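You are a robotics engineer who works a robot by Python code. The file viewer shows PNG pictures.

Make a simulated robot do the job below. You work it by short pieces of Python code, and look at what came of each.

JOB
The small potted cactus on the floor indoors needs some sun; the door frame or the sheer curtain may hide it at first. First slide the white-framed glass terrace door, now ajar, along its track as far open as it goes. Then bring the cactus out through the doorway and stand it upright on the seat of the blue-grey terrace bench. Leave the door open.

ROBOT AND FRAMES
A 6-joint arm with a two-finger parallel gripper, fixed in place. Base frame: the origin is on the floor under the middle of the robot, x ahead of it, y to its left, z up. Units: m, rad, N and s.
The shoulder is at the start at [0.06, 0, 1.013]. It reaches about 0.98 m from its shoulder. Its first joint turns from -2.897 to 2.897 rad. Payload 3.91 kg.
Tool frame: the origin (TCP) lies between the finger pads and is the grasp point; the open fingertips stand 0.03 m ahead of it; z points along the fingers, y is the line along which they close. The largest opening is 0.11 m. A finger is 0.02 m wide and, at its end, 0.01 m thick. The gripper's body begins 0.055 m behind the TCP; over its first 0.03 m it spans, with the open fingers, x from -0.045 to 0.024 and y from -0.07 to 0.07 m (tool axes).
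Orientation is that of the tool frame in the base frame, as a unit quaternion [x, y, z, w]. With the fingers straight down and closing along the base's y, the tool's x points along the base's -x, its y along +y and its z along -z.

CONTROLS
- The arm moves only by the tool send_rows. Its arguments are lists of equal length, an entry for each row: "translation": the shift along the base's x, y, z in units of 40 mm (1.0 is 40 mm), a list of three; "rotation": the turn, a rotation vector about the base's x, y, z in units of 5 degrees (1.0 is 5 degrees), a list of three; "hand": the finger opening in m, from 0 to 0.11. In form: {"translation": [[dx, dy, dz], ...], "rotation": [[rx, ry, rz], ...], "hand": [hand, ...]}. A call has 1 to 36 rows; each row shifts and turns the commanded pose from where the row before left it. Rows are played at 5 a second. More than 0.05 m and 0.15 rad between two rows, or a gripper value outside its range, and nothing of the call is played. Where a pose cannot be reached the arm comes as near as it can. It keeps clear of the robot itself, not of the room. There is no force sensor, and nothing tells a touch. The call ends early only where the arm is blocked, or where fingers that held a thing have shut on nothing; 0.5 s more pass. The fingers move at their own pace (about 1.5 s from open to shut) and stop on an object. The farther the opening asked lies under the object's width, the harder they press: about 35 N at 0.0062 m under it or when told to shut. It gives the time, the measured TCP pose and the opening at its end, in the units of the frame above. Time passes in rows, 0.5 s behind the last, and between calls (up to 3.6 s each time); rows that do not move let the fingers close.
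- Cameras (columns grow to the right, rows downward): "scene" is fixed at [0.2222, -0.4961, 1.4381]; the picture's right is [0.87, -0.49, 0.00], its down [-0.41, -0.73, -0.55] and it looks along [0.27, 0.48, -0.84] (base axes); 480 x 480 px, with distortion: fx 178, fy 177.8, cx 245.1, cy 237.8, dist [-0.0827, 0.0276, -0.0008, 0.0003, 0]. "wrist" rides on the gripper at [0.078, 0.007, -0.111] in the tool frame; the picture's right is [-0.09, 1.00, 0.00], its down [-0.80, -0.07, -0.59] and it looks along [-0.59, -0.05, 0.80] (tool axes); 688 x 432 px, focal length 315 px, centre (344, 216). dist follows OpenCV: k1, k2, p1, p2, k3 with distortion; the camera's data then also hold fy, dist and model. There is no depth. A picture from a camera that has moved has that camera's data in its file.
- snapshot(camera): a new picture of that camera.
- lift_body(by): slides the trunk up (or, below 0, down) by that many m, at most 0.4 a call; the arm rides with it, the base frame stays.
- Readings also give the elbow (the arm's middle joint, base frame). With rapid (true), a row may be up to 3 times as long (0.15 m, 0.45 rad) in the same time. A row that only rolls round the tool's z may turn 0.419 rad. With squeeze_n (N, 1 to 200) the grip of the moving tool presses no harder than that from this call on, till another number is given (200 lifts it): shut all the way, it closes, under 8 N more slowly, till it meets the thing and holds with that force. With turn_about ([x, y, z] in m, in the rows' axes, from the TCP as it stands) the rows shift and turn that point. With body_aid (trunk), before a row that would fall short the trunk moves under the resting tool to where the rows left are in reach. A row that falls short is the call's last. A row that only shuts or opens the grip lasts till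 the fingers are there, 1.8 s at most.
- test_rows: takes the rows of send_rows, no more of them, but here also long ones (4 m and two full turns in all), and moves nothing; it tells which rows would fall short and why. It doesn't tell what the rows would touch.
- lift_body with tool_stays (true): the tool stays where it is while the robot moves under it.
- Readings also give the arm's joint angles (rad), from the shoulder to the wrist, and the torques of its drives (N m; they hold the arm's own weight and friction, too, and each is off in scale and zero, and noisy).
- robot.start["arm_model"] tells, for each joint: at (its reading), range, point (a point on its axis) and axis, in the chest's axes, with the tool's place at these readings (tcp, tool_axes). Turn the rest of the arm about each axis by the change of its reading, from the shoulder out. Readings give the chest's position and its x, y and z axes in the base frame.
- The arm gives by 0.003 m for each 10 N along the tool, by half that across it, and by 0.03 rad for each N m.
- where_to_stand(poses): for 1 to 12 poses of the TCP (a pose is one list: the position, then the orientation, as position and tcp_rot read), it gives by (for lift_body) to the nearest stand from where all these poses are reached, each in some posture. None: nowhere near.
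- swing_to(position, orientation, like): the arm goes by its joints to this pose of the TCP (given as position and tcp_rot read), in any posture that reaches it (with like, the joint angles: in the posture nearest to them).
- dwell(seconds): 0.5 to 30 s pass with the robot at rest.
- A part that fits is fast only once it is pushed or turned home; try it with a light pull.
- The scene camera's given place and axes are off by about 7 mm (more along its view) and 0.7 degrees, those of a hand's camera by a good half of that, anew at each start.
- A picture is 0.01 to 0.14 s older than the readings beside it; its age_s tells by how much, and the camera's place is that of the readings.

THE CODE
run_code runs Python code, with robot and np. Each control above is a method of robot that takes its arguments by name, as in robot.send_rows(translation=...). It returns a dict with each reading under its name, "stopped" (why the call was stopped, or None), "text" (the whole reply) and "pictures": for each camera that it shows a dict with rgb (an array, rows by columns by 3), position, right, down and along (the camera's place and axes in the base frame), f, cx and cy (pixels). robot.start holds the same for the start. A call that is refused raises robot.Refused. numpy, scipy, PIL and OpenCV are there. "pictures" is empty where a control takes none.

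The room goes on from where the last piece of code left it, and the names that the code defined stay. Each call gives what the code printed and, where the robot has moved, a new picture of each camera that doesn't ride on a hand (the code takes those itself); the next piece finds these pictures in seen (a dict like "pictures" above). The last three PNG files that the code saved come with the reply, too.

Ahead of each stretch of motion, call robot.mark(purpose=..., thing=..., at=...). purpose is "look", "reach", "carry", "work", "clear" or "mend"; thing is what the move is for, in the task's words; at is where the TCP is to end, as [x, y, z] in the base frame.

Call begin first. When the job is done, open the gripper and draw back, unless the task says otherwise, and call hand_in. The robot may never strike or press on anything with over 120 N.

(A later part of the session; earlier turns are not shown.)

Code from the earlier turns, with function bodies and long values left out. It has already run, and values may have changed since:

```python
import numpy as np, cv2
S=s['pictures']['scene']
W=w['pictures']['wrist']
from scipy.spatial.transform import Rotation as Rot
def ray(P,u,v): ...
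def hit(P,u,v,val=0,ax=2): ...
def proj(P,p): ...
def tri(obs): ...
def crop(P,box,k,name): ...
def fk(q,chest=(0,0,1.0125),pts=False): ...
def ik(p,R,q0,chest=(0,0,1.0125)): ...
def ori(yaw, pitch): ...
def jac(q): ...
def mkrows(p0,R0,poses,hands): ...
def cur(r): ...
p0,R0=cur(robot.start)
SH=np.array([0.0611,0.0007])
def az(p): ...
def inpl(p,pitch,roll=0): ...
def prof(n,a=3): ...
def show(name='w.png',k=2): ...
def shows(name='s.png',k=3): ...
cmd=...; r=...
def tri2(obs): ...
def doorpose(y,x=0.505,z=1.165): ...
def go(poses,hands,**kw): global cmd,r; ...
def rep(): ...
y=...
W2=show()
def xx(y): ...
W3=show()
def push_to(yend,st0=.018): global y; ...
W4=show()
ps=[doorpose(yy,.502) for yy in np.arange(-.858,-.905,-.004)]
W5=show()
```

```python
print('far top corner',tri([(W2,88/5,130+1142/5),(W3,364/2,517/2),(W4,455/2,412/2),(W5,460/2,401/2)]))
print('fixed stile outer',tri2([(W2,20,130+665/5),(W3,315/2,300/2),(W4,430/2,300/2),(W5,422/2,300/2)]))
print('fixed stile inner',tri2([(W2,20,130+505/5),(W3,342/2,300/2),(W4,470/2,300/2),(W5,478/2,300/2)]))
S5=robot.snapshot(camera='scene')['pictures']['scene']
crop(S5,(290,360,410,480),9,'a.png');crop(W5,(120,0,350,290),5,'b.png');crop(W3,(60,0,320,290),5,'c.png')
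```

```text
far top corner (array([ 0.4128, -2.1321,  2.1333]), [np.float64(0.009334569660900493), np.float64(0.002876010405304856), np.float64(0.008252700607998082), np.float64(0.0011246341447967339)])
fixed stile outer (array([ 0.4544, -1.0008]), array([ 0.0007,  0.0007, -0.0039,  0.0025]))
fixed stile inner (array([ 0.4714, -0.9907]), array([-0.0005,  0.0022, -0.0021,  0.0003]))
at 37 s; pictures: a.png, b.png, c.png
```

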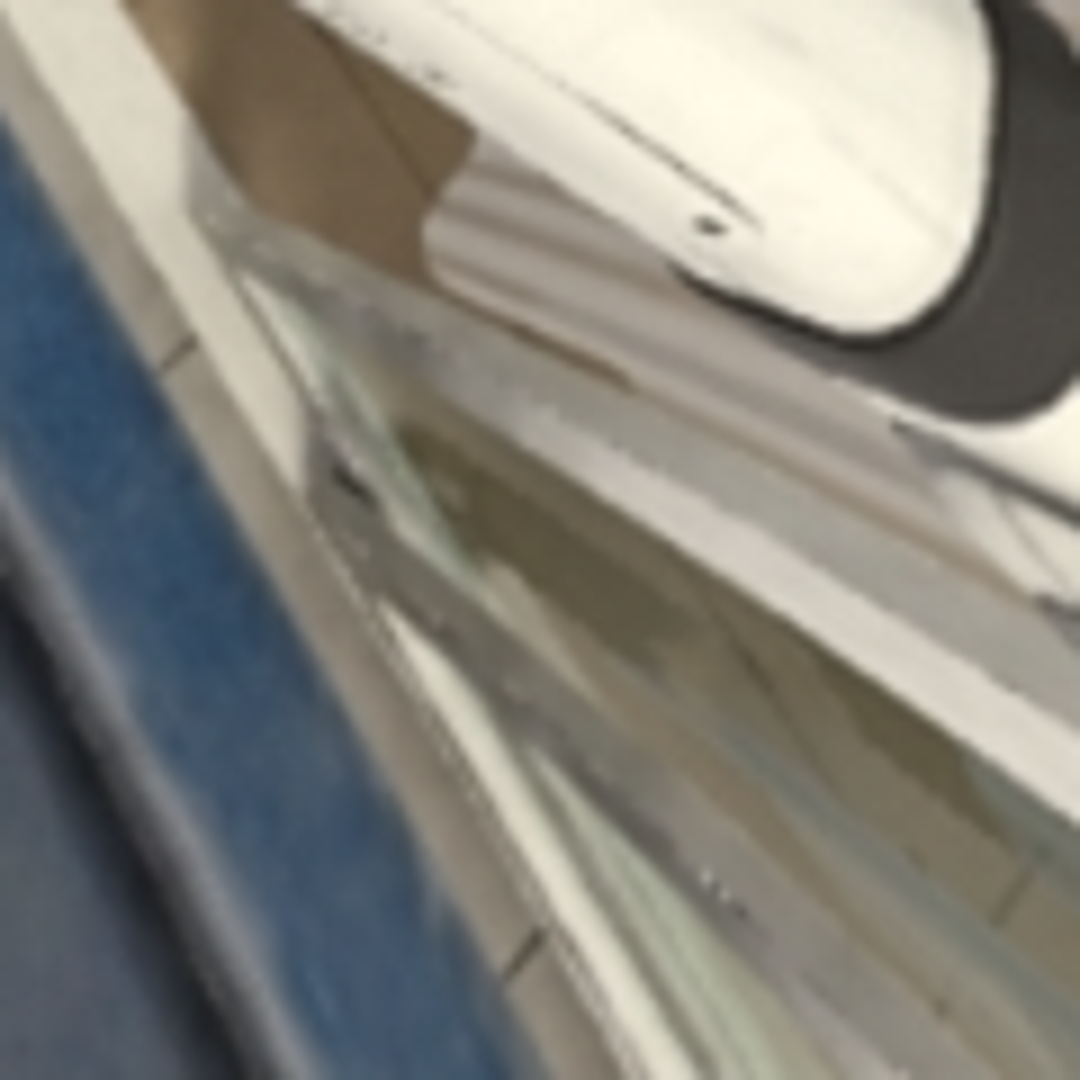

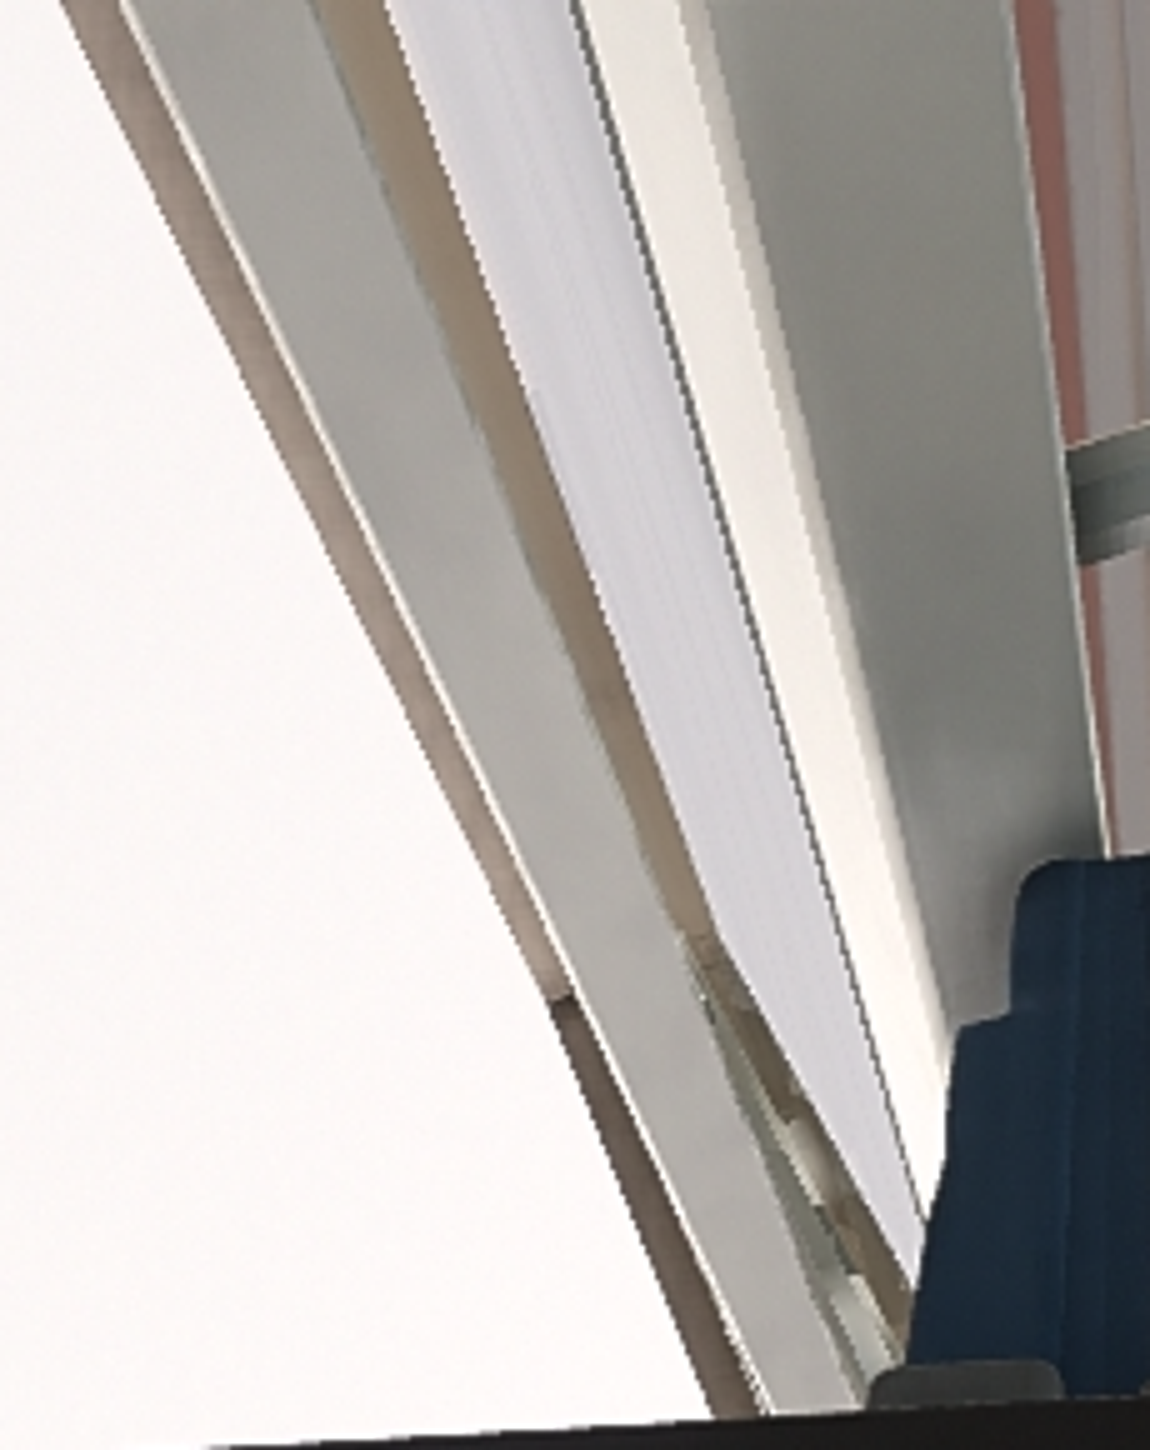

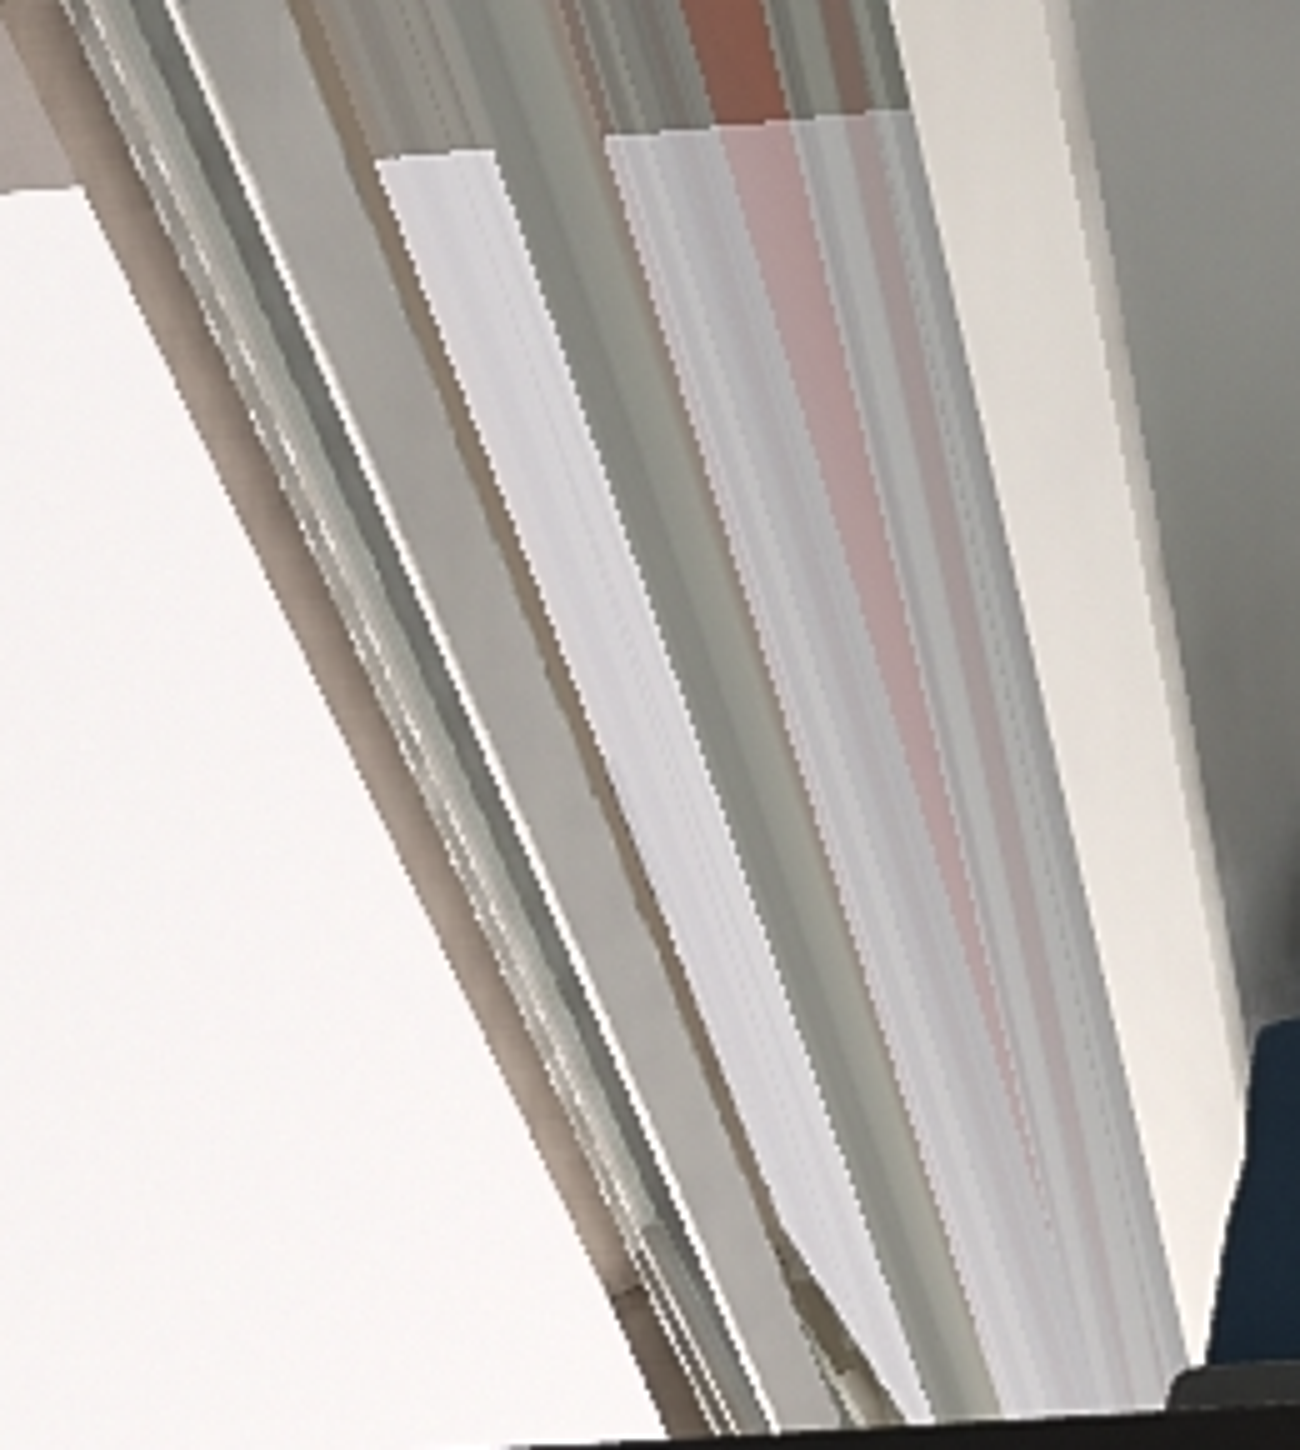

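```python
from scipy.spatial.transform import Slerp
CO2=np.array([0,0.056,0.03])
def doorpose2(y,x=0.497,z=1.02):
    c=np.array([x,y,z]);R=ori(az(c)-12,-1);return c-R.apply(CO2),R
def slerp(Ra,Rb,s): return Rot.from_rotvec((Rb*Ra.inv()).as_rotvec()*s)*Ra
pa,Ra=cmd;pb,Rb=doorpose2(-0.876)
n=11;poses=[]
for i,s_ in enumerate(prof(n)):
    back=np.interp(i+1,[0,2,7,n],[0,.016,.012,0])
    poses.append((pa+(pb-pa)*s_+[0,back,0],slerp(Ra,Rb,s_)))
poses+=[doorpose2(yy) for yy in (-.881,-.886,-.891,-.895)]
q=np.array(r['joint angles'])
for p,R in poses: q,e=ik(p,R,q);print(p,q,round(e,4))
print(robot.test_rows(**mkrows(*cmd,poses+[doorpose2(yy) for yy in np.arange(-.898,-.925,-.003)],0.11))['text'])
```

```text
[ 0.4943 -0.8461  1.1549] [ 1.0934  1.1324  0.      0.6152  0.0414 -0.3458 -0.0406] 0.0
[ 0.4898 -0.8386  1.1445] [ 1.0897  1.0882  0.      0.726   0.0867 -0.402  -0.0833] 0.0
[ 0.483  -0.8402  1.1289] [ 1.0921  1.0877  0.      0.76    0.1373 -0.4203 -0.1302] 0.0
[ 0.4762 -0.8418  1.1133] [ 1.0946  1.0898  0.      0.7887  0.1848 -0.4369 -0.1734] 0.0
[ 0.4694 -0.8434  1.0976] [ 1.097   1.0943  0.      0.813   0.2301 -0.4522 -0.2137] 0.0
[ 0.4625 -0.845   1.082 ] [ 1.0995  1.1008  0.      0.8332  0.2736 -0.4662 -0.2519] 0.0
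[ 0.4557 -0.8465  1.0664] [ 1.102   1.1091  0.      0.8498  0.3158 -0.4791 -0.2883] 0.0
[ 0.4489 -0.8503  1.0507] [ 1.1059  1.1268  0.      0.8472  0.3596 -0.483  -0.3269] 0.0
[ 0.4421 -0.8541  1.0351] [ 1.1098  1.1461  0.      0.8415  0.4039 -0.4861 -0.366 ] 0.0
[ 0.4376 -0.8576  1.0247] [ 1.113   1.1633  0.      0.8284  0.4358 -0.4839 -0.3948] 0.0
[ 0.4353 -0.8609  1.0195] [ 1.1155  1.1777  0.      0.8097  0.4554 -0.477  -0.4138] 0.0
[ 0.4353 -0.8658  1.0195] [ 1.1177  1.1967  0.      0.7701  0.4737 -0.4585 -0.4343] 0.0
[ 0.4354 -0.8706  1.0195] [ 1.1199  1.2172  0.      0.7275  0.4952 -0.439  -0.4582] 0.0
[ 0.4354 -0.8755  1.0195] [ 1.1221  1.2393  0.      0.6813  0.5209 -0.418  -0.4864] 0.0
[ 0.4354 -0.8794  1.0195] [ 1.1239  1.2587  0.      0.6409  0.5456 -0.3999 -0.5133] 0.0
would fall short: row 23, 24 (row 23: the arm is stretched; short by 0.003 m and 0.0 rad; no clear posture reaches the last pose from here; with body_aid the robot looks for a place from which the rows are in reach)
at 37 s; pictures: scene
```

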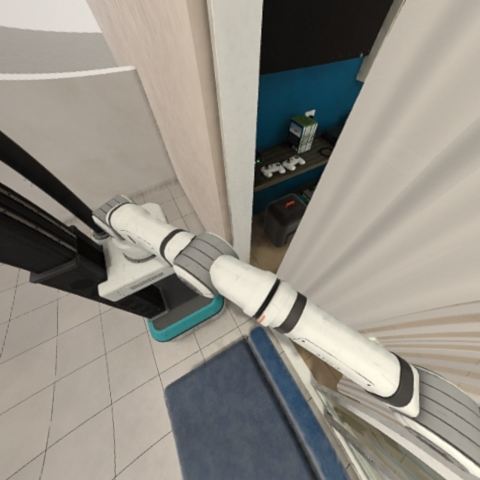

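```python
robot.mark(purpose='work',thing='terrace door',at=doorpose2(-0.915)[0].tolist())
ps=poses[:14]
go(ps,[0,0.02,0.04,0.06,0.08,0.1]+[0.11]*8);y=-.891;rep();print(r['gripper_width']);W6=show()
```

```text
t 40.2 cmd [ 0.4354 -0.8755  1.0195] err [-0.0002  0.0005  0.0028] tq [1.51, -42.79, 0.23, -6.78, -0.08, -1.39, -0.02] q [1.126, 1.236, 0.0, 0.686, 0.492, -0.414, -0.463] None
0.11
at 40 s; pictures: scene, w.png
```

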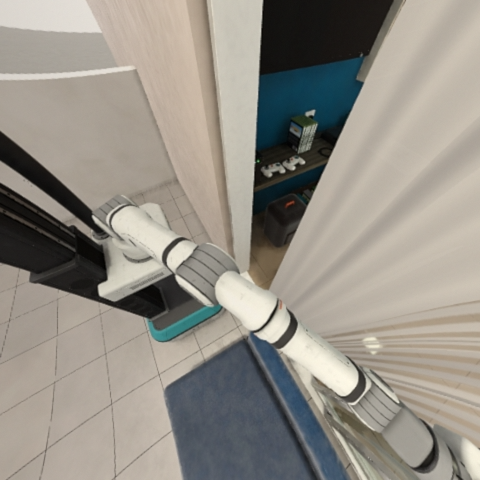

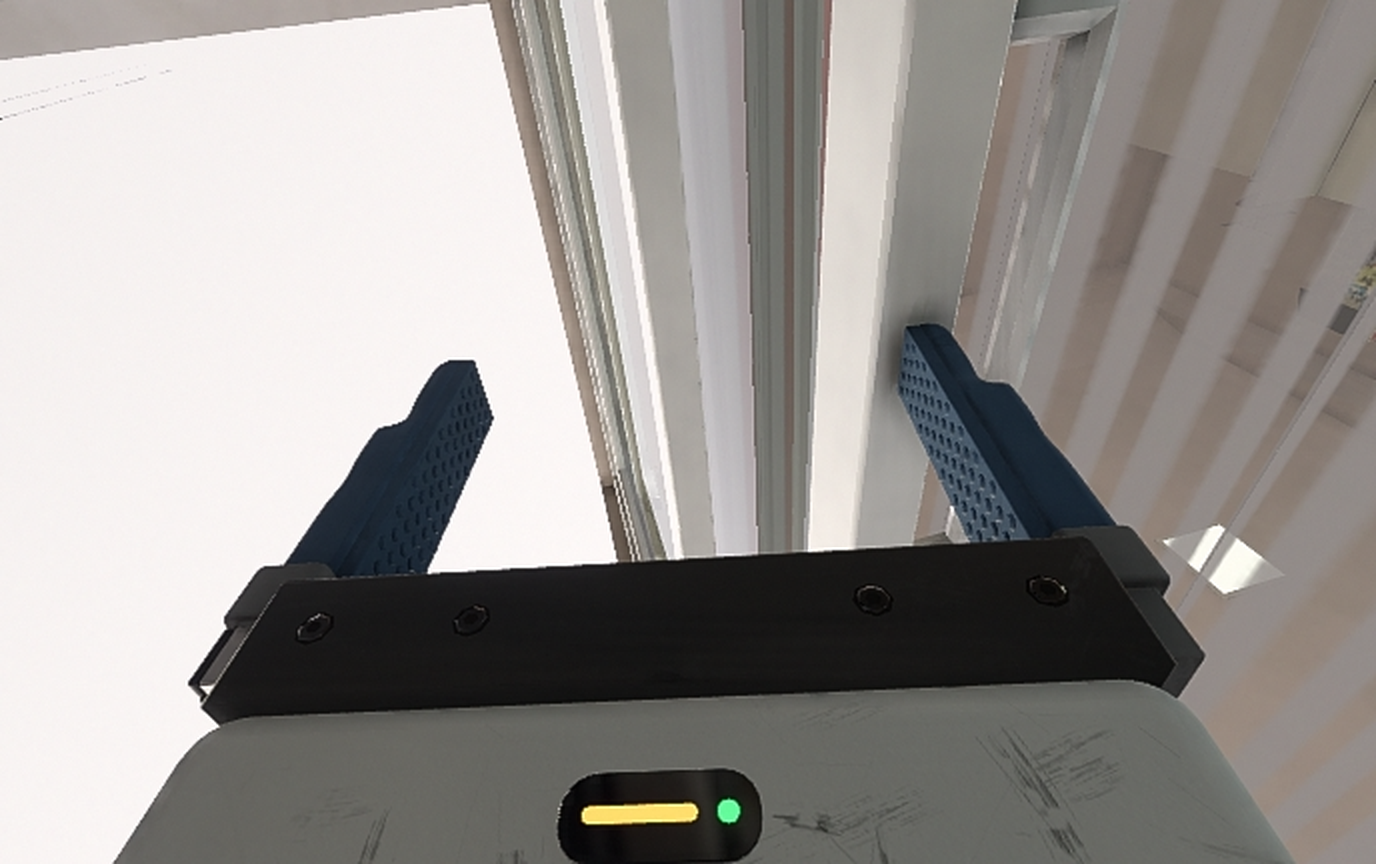

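```python
Ws=[]
for yn in (-.900,-.908,-.915):
    go([doorpose2(y+(yn-y)*k/2) for k in (1,2)],0.11);y=yn;rep()
    Ws.append(show())
    if r['stopped'] or r['joint torques'][0]>9 or (cur(r)[0]-cmd[0])[1]>0.004: break
```

```text
t 41.0 cmd [ 0.4355 -0.8843  1.0195] err [-0.0003 -0.0002  0.002 ] tq [1.98, -41.9, -0.14, -6.55, -0.14, -1.34, -0.09] q [1.131, 1.281, 0.0, 0.588, 0.545, -0.368, -0.52] None
t 41.7 cmd [ 0.4355 -0.892   1.0195] err [-0.0015 -0.001   0.002 ] tq [1.02, -42.6, -0.25, -6.72, -0.12, -1.32, -0.09] q [1.134, 1.344, 0.0, 0.459, 0.654, -0.309, -0.637] None
t 42.5 cmd [ 0.4356 -0.8989  1.0195] err [-0.0015 -0.0009  0.0018] tq [1.64, -46.61, -0.08, -7.19, -0.46, -1.23, 0.15] q [1.138, 1.436, 0.0, 0.262, 0.916, -0.232, -0.911] None
at 42 s; pictures: scene, w.png
```

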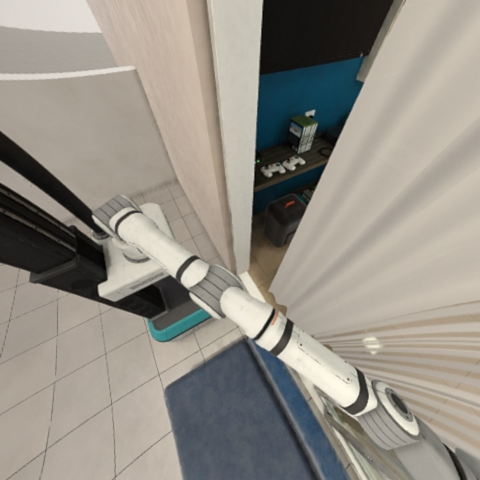

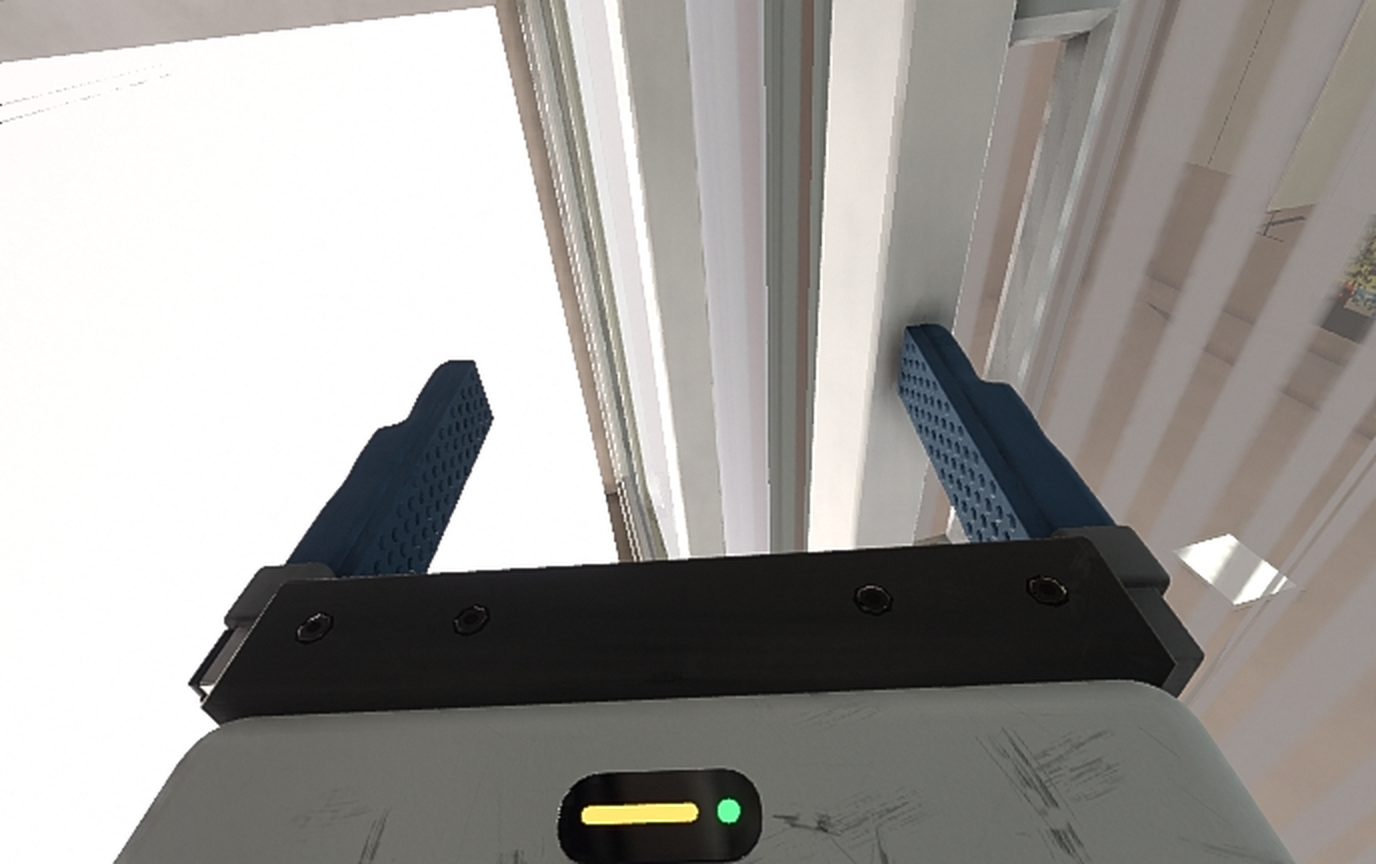

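```python
def about1(pose,deg):
    Rz=Rot.from_euler('z',deg,degrees=True);c=np.r_[SH,0];return c+Rz.apply(pose[0]-c),Rz*pose[1]
ps=[about1(doorpose2(-.916),-d) for d in (0.3,0.7,1.1)]
print(robot.test_rows(**mkrows(*cmd,ps,0.11))['text'])
robot.mark(purpose='work',thing='terrace door',at=ps[-1][0].tolist())
go(ps,0.11);rep();W7=show()
for P in (W6,*Ws,W7):
    g=P['rgb'].astype(float).mean(2)[48:53].mean(0);d=np.abs(np.diff(g));print([i for i in range(240,580) if d[i]>9 and d[i]>=d[i-1] and d[i]>d[i+1]])
```

```text
every row is in reach
t 43.5 cmd [ 0.4182 -0.9069  1.0195] err [0.0016 0.0003 0.0018] tq [8.71, -42.03, -0.17, -6.61, -0.2, -2.22, -0.17] q [1.157, 1.484, 0.0, 0.178, 0.988, -0.204, -0.983] None
[255, 265, 267, 269, 272, 276, 281, 285, 288, 303, 308, 310, 337, 371, 378, 383, 391, 396, 400, 407, 410, 413, 447, 452, 498, 525, 545, 550]
[255, 261, 265, 269, 272, 276, 281, 284, 288, 304, 310, 340, 374, 385, 393, 398, 403, 410, 413, 447, 452, 498, 545, 550]
[256, 267, 270, 272, 274, 277, 282, 284, 286, 289, 307, 312, 314, 343, 377, 379, 383, 387, 397, 403, 407, 413, 447, 452, 497, 546, 550]
[257, 267, 271, 273, 278, 280, 283, 287, 290, 308, 314, 316, 345, 382, 385, 389, 391, 399, 405, 413, 446, 452, 497, 522, 546, 550, 567, 573]
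[262, 272, 276, 279, 283, 288, 292, 295, 313, 327, 335, 337, 365, 388, 393, 396, 400, 402, 411, 419, 430, 433, 437, 441, 480, 485, 530, 553, 574, 578]
at 43 s; pictures: scene, w.png
```

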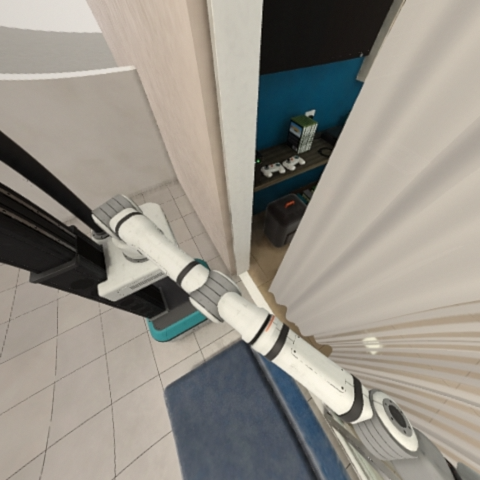

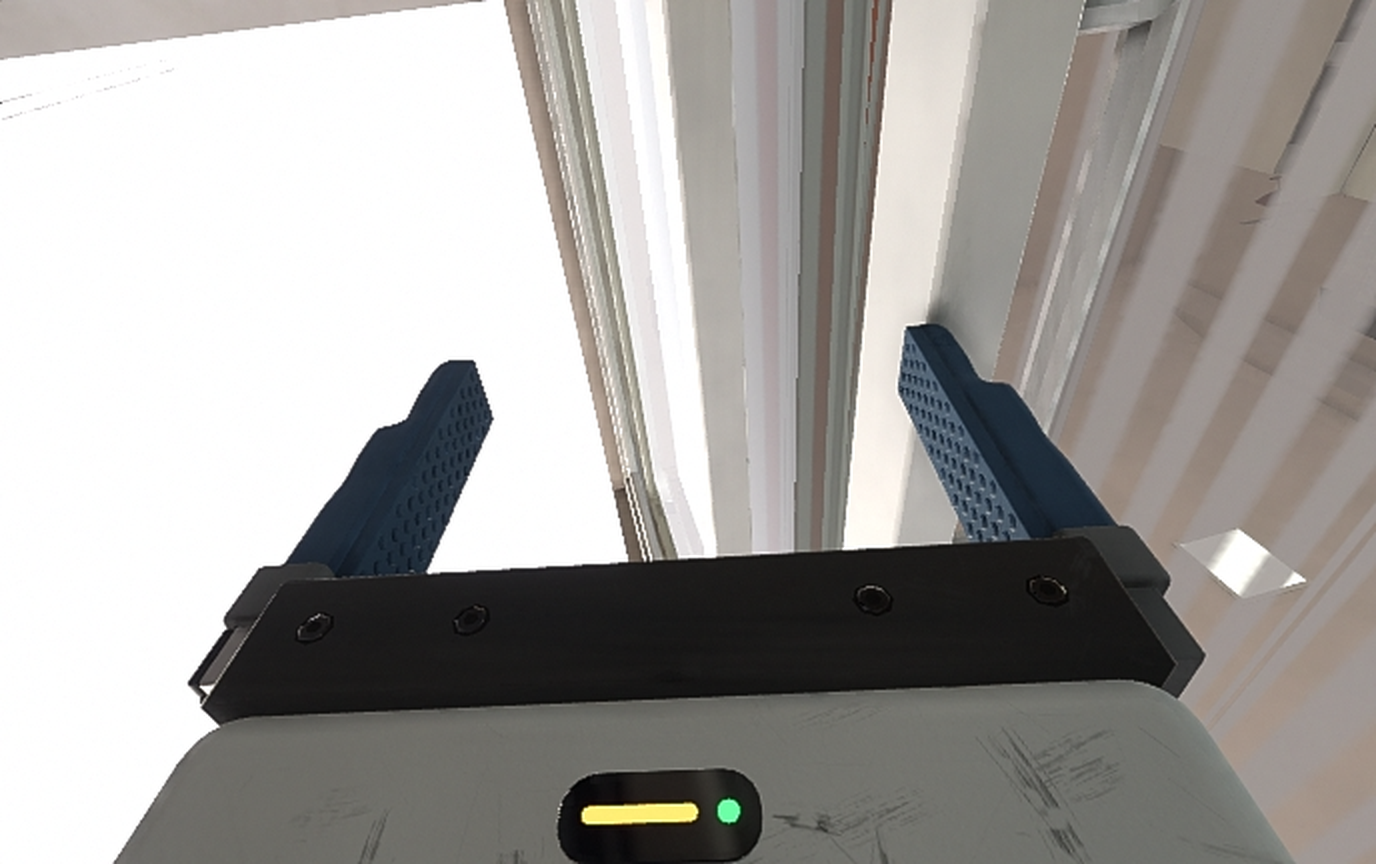

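```python
pa,Ra=cmd;pb=np.array([0.47,-0.125,0.80])
dR=inpl(pa,-1).inv()*Ra
n=22;poses=[]
for s_ in prof(n,5):
    p=pa+(pb-pa)*s_
    poses.append((p,inpl(p,-1+61*s_**1.5)*Rot.from_rotvec(dR.as_rotvec()*max(0,1-s_*2))))
q=np.array(r['joint angles']);q[3]=.5;q[1]=1.3
for p,R in poses: q,e=ik(p,R,q);print(p,q,round(e,4))
print(robot.test_rows(**mkrows(*cmd,poses,0.11))['text'])
for pt in (30,45,60):
    p=np.array([.79,-.17,.05]);print(pt,robot.where_to_stand(poses=[list(p)+list(inpl(p,pt).as_quat())])['text'])
```

```text
[ 0.4188 -0.8982  1.017 ] [ 1.1486  1.3357 -0.      0.4868  0.6519 -0.3329 -0.6282] 0.0
[ 0.4199 -0.8808  1.0122] [ 1.1417  1.2398  0.      0.6971  0.4843 -0.4211 -0.4506] 0.0
[ 0.4217 -0.8547  1.0048] [ 1.131   1.1476  0.      0.904   0.3738 -0.51   -0.3321] 0.0
[ 0.424  -0.82    0.9951] [ 1.1159  1.0578  0.      1.1097  0.2933 -0.5948 -0.2463] 0.0
[ 0.4268 -0.7765  0.9829] [ 1.0957  0.97   -0.      1.3144  0.229  -0.6714 -0.1803] 0.0
[ 0.4297 -0.7331  0.9707] [ 1.0737  0.8977 -0.      1.4859  0.1814 -0.7267 -0.1346] 0.0
[ 0.4326 -0.6897  0.9585] [ 1.0498  0.8355 -0.      1.6352  0.1416 -0.7663 -0.0996] 0.0
[ 0.4355 -0.6462  0.9463] [ 1.0237  0.7809 -0.      1.768   0.1057 -0.7933 -0.0709] 0.0
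[ 0.4383 -0.6028  0.9341] [ 0.9952  0.7325 -0.      1.8871  0.0717 -0.8092 -0.0459] 0.0
[ 0.4412 -0.5594  0.9219] [ 0.9641  0.6895 -0.      1.9944  0.038  -0.8154 -0.0232] 0.0
[ 0.4441 -0.5159  0.9097] [ 0.9298  0.6513 -0.      2.0908  0.0039 -0.8124 -0.0014] 0.0
[ 0.447  -0.4725  0.8975] [ 0.8835  0.6178 -0.      2.1769  0.0041 -0.8005 -0.0013] 0.0
[ 0.4499 -0.4291  0.8854] [ 0.832   0.5888 -0.      2.253   0.0043 -0.7798 -0.0012] 0.0
[ 0.4527 -0.3856  0.8732] [ 0.775   0.5643 -0.      2.3189  0.0044 -0.7504 -0.0011] 0.0
[ 0.4556 -0.3422  0.861 ] [ 0.7118  0.5446 -0.      2.3743  0.0045 -0.7121 -0.0011] 0.0
[ 0.4585 -0.2987  0.8488] [ 0.642   0.53   -0.      2.4184  0.0046 -0.6648 -0.001 ] 0.0
[ 0.4614 -0.2553  0.8366] [ 0.5652  0.521  -0.      2.4505  0.0046 -0.6083 -0.0009] 0.0
[ 0.4642 -0.2119  0.8244] [ 0.4815  0.5179 -0.      2.4697  0.0046 -0.5421 -0.0009] 0.0
[ 0.4665 -0.1771  0.8146] [ 0.4097  0.5201 -0.      2.475   0.0045 -0.4819 -0.0009] 0.0
[ 0.4683 -0.1511  0.8073] [ 0.3533  0.5247 -0.      2.4729  0.0044 -0.4324 -0.001 ] 0.0
[ 0.4694 -0.1337  0.8024] [ 0.3146  0.5293 -0.      2.4684  0.0044 -0.3974 -0.001 ] 0.0
[ 0.47  -0.125  0.8  ] [ 0.295   0.532  -0.      2.4652  0.0044 -0.3792 -0.0011] 0.0
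every row is in reach
30 by: -0.4
45 by: -0.4
60 by: None
at 43 s; pictures: scene
```

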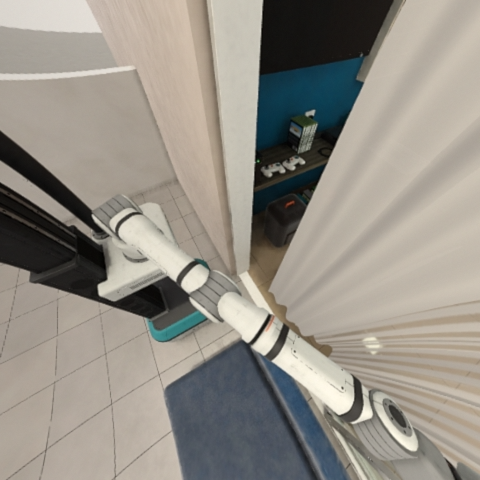

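```python
robot.mark(purpose='reach',thing='potted cactus',at=[0.47,-0.125,0.40])
go(poses,0.11);rep()
if not r['stopped'] and np.linalg.norm(cur(r)[0]-cmd[0])<.01:
    W8=show('w0.png',1)
    r=robot.lift_body(by=-0.4);print(r['text']);cmd=(cmd[0]+[0,0,-.4],cmd[1])
W9=show();S9=shows()
```

```text
t 48.2 cmd [ 0.47  -0.125  0.8  ] err [-0.0041 -0.0036  0.0011] tq [1.06, -22.36, 0.17, -2.28, 0.01, -0.63, 0.03] q [0.305, 0.531, 0.0, 2.473, -0.003, -0.387, -0.009] None
time_s: 53.5
position: [0.4672, -0.1273, 0.4004]
tcp_rot: [0.142, 0.955, -0.04, 0.256]
gripper_width: 0.1099
joint angles: [0.305, 0.529, 0.0, 2.473, -0.005, -0.386, -0.007]
joint torques: [-0.16, -20.78, 0.01, -2.11, 0.08, -0.8, -0.1]
elbow: [0.285, -0.0711, 0.9346]
trunk travel left (down, up): [-0.038, 0.572]
chest position: [-0.0001, -0.0002, 0.6132]
chest axes: [[1.0, 0.0, -0.0001], [0.0, 1.0, 0.0], [0.0001, 0.0, 1.0]]
at 54 s; pictures: scene, w0.png, w.png, s.png
```

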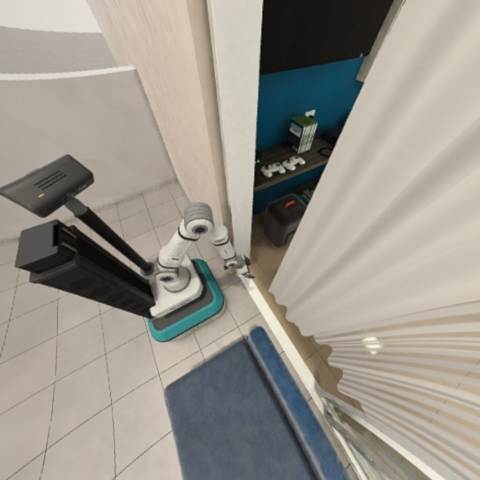

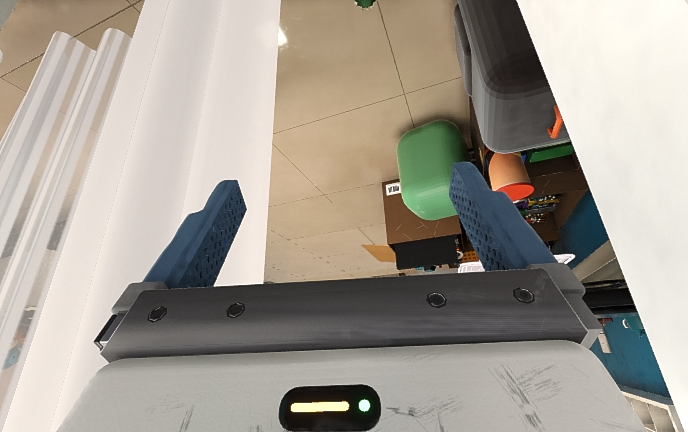

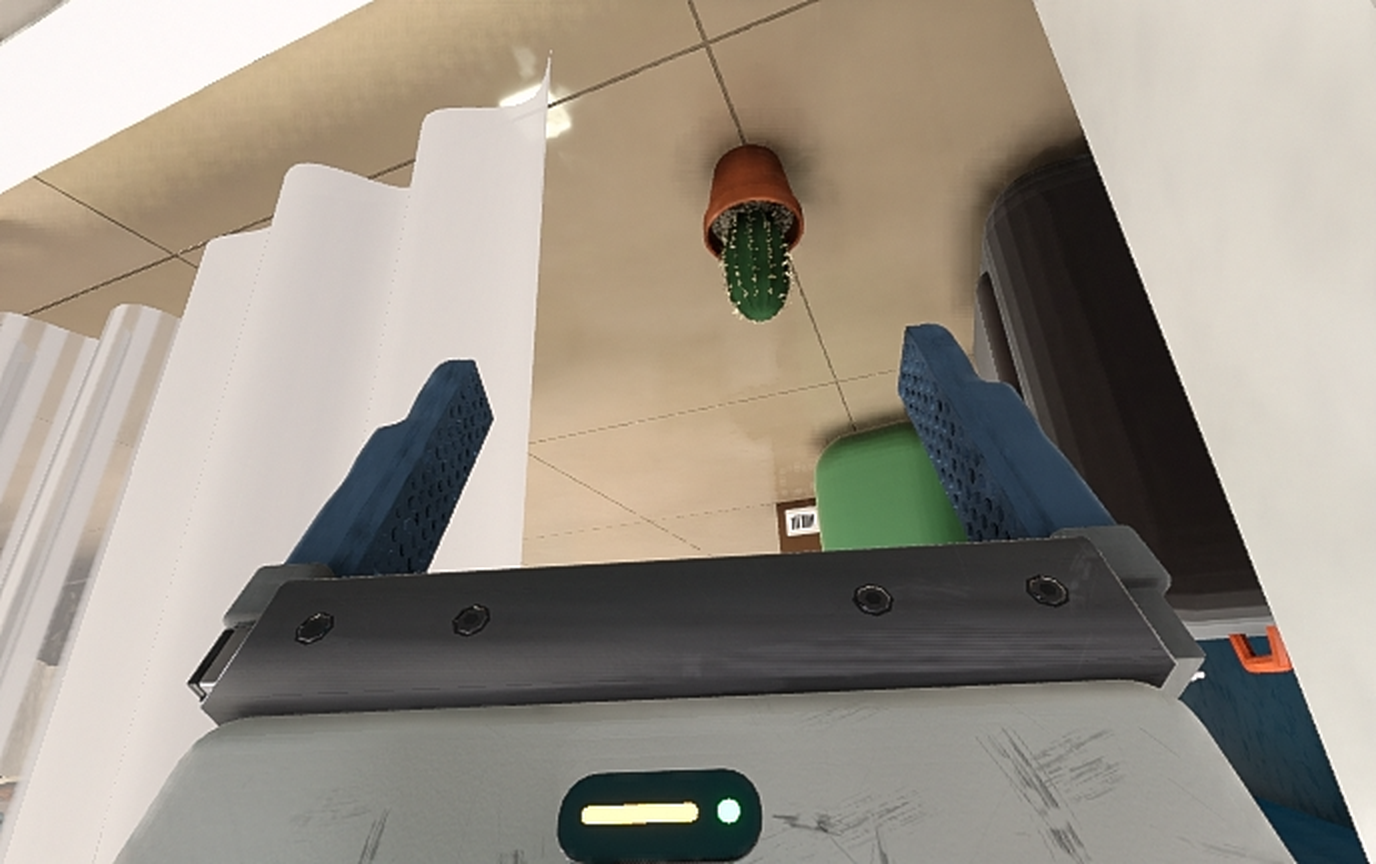

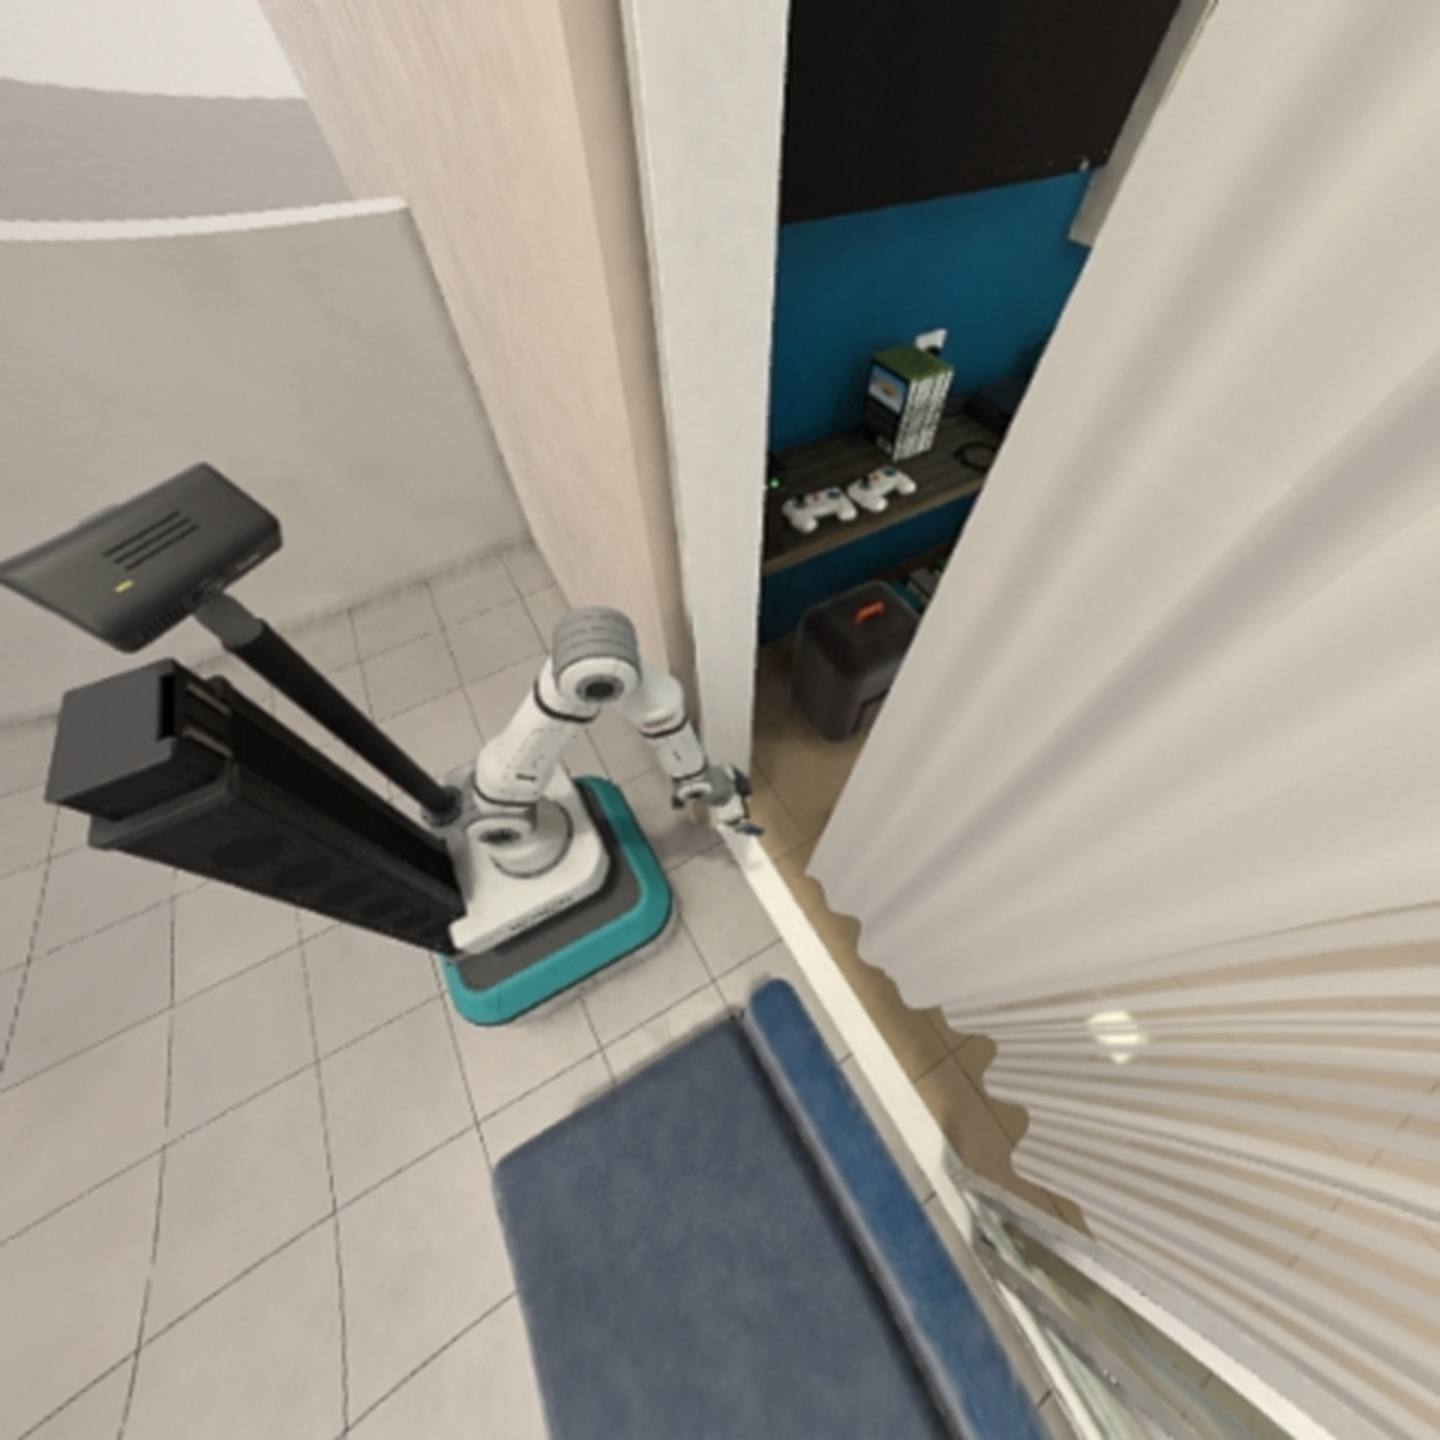

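```python
print('top',tri([(W9,759/2,318/2),(W,330+268/6,20+712/6),(W8,365,5)]))
print('tile',tri([(W9,707/2,42/2),(W,330+259/6,20+416/6)]))
print('base front',hit(W9,748/2,143/2))
for z in (.06,.07,.08): print(z,hit(W9,703/2,226/2,z),hit(W9,804/2,222/2,z),hit(W9,752/2,197/2,z))
print('rimL',tri([(W9,703/2,226/2),(W,330+198/6,20+645/6)]),'rimR',tri([(W9,804/2,222/2),(W,330+326/6,20+635/6)]))
print('curtain',hit(W9,551/2,52/2,0.593,0),hit(W9,523/2,560/2,0.593,0))
crop(W9,(335,60,420,170),10,'a.png')
```

```text
top (array([ 0.7899, -0.1767,  0.1659]), [np.float64(0.002889150243663433), np.float64(0.004516050789600496), np.float64(0.002060807924071102)])
tile (array([ 0.6483, -0.1643,  0.018 ]), [np.float64(0.0021173400439540315), np.float64(0.0021173400439540298)])
base front [ 0.7613 -0.167   0.    ]
0.06 [ 0.7798 -0.2198  0.06  ] [ 0.8123 -0.134   0.06  ] [ 0.7634 -0.169   0.06  ]
0.07 [ 0.769  -0.2164  0.07  ] [ 0.8007 -0.1328  0.07  ] [ 0.753  -0.1669  0.07  ]
0.08 [ 0.7582 -0.213   0.08  ] [ 0.789  -0.1315  0.08  ] [ 0.7426 -0.1648  0.08  ]
rimL (array([ 0.7808, -0.2155,  0.062 ]), [np.float64(0.004611957693010014), np.float64(0.00461195769300998)]) rimR (array([ 0.7705, -0.1289,  0.0962]), [np.float64(0.0007052335429599812), np.float64(0.0007052335429600354)])
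curtain [ 0.593  -0.2611  0.0462] [ 0.593  -0.2578  0.393 ]
at 54 s; pictures: a.png
```

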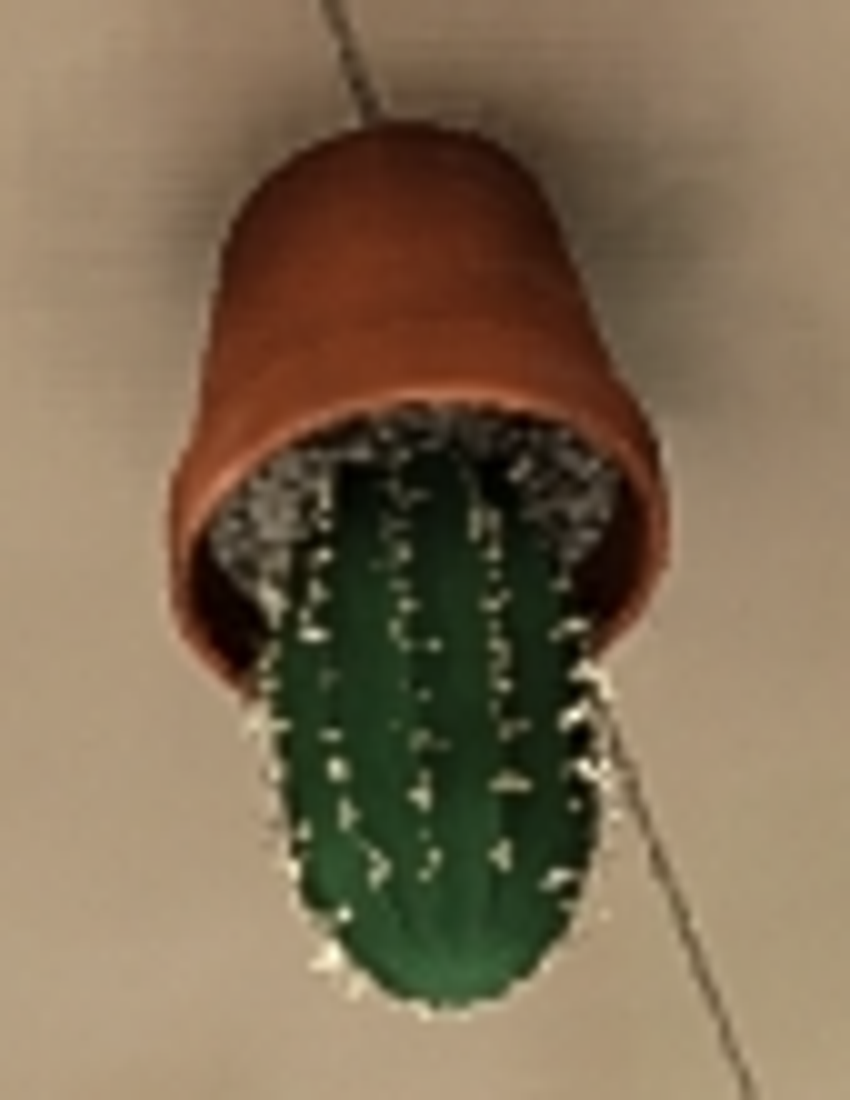

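```python
SH=np.array([0.0599,-0.0002]);CH=(0,0,0.613)
for u,v in [(563,368),(610,417),(642,385),(597,332)]:
    print('cam housing',[R0.inv().apply(hit(S,u/3,v/3,yy,1)-p0) for yy in (-.226,-.268)])
pa,Ra=cmd;pb=np.array([0.665,-0.146,0.165])
n=11;poses=[]
for s_ in prof(n,3):
    p=pa+(pb-pa)*s_;poses.append((p,inpl(p,60-15*s_)))
t=robot.test_rows(**mkrows(*cmd,poses,0.11))['text'];print(t)
if 'short' not in t:
    robot.mark(purpose='reach',thing='potted cactus',at=[0.782,-0.174,0.068])
    go(poses,0.11);rep();W10=show()
```

```text
cam housing [array([ 0.1027,  0.028 , -0.1287]), array([ 0.1122, -0.014 , -0.1462])]
cam housing [array([ 0.0847,  0.028 , -0.1006]), array([ 0.097 , -0.014 , -0.1224])]
cam housing [array([ 0.0651,  0.0281, -0.112 ]), array([ 0.0805, -0.014 , -0.132 ])]
cam housing [array([ 0.0835,  0.028 , -0.1401]), array([ 0.096 , -0.014 , -0.1557])]
every row is in reach
t 56.3 cmd [ 0.665 -0.146  0.165] err [-0.0012 -0.0032  0.0008] tq [-0.58, -34.64, -0.11, -2.2, 0.16, -0.88, -0.04] q [0.243, 1.325, 0.0, 1.703, 0.0, -0.674, -0.007] None
at 56 s; pictures: scene, w.png
```

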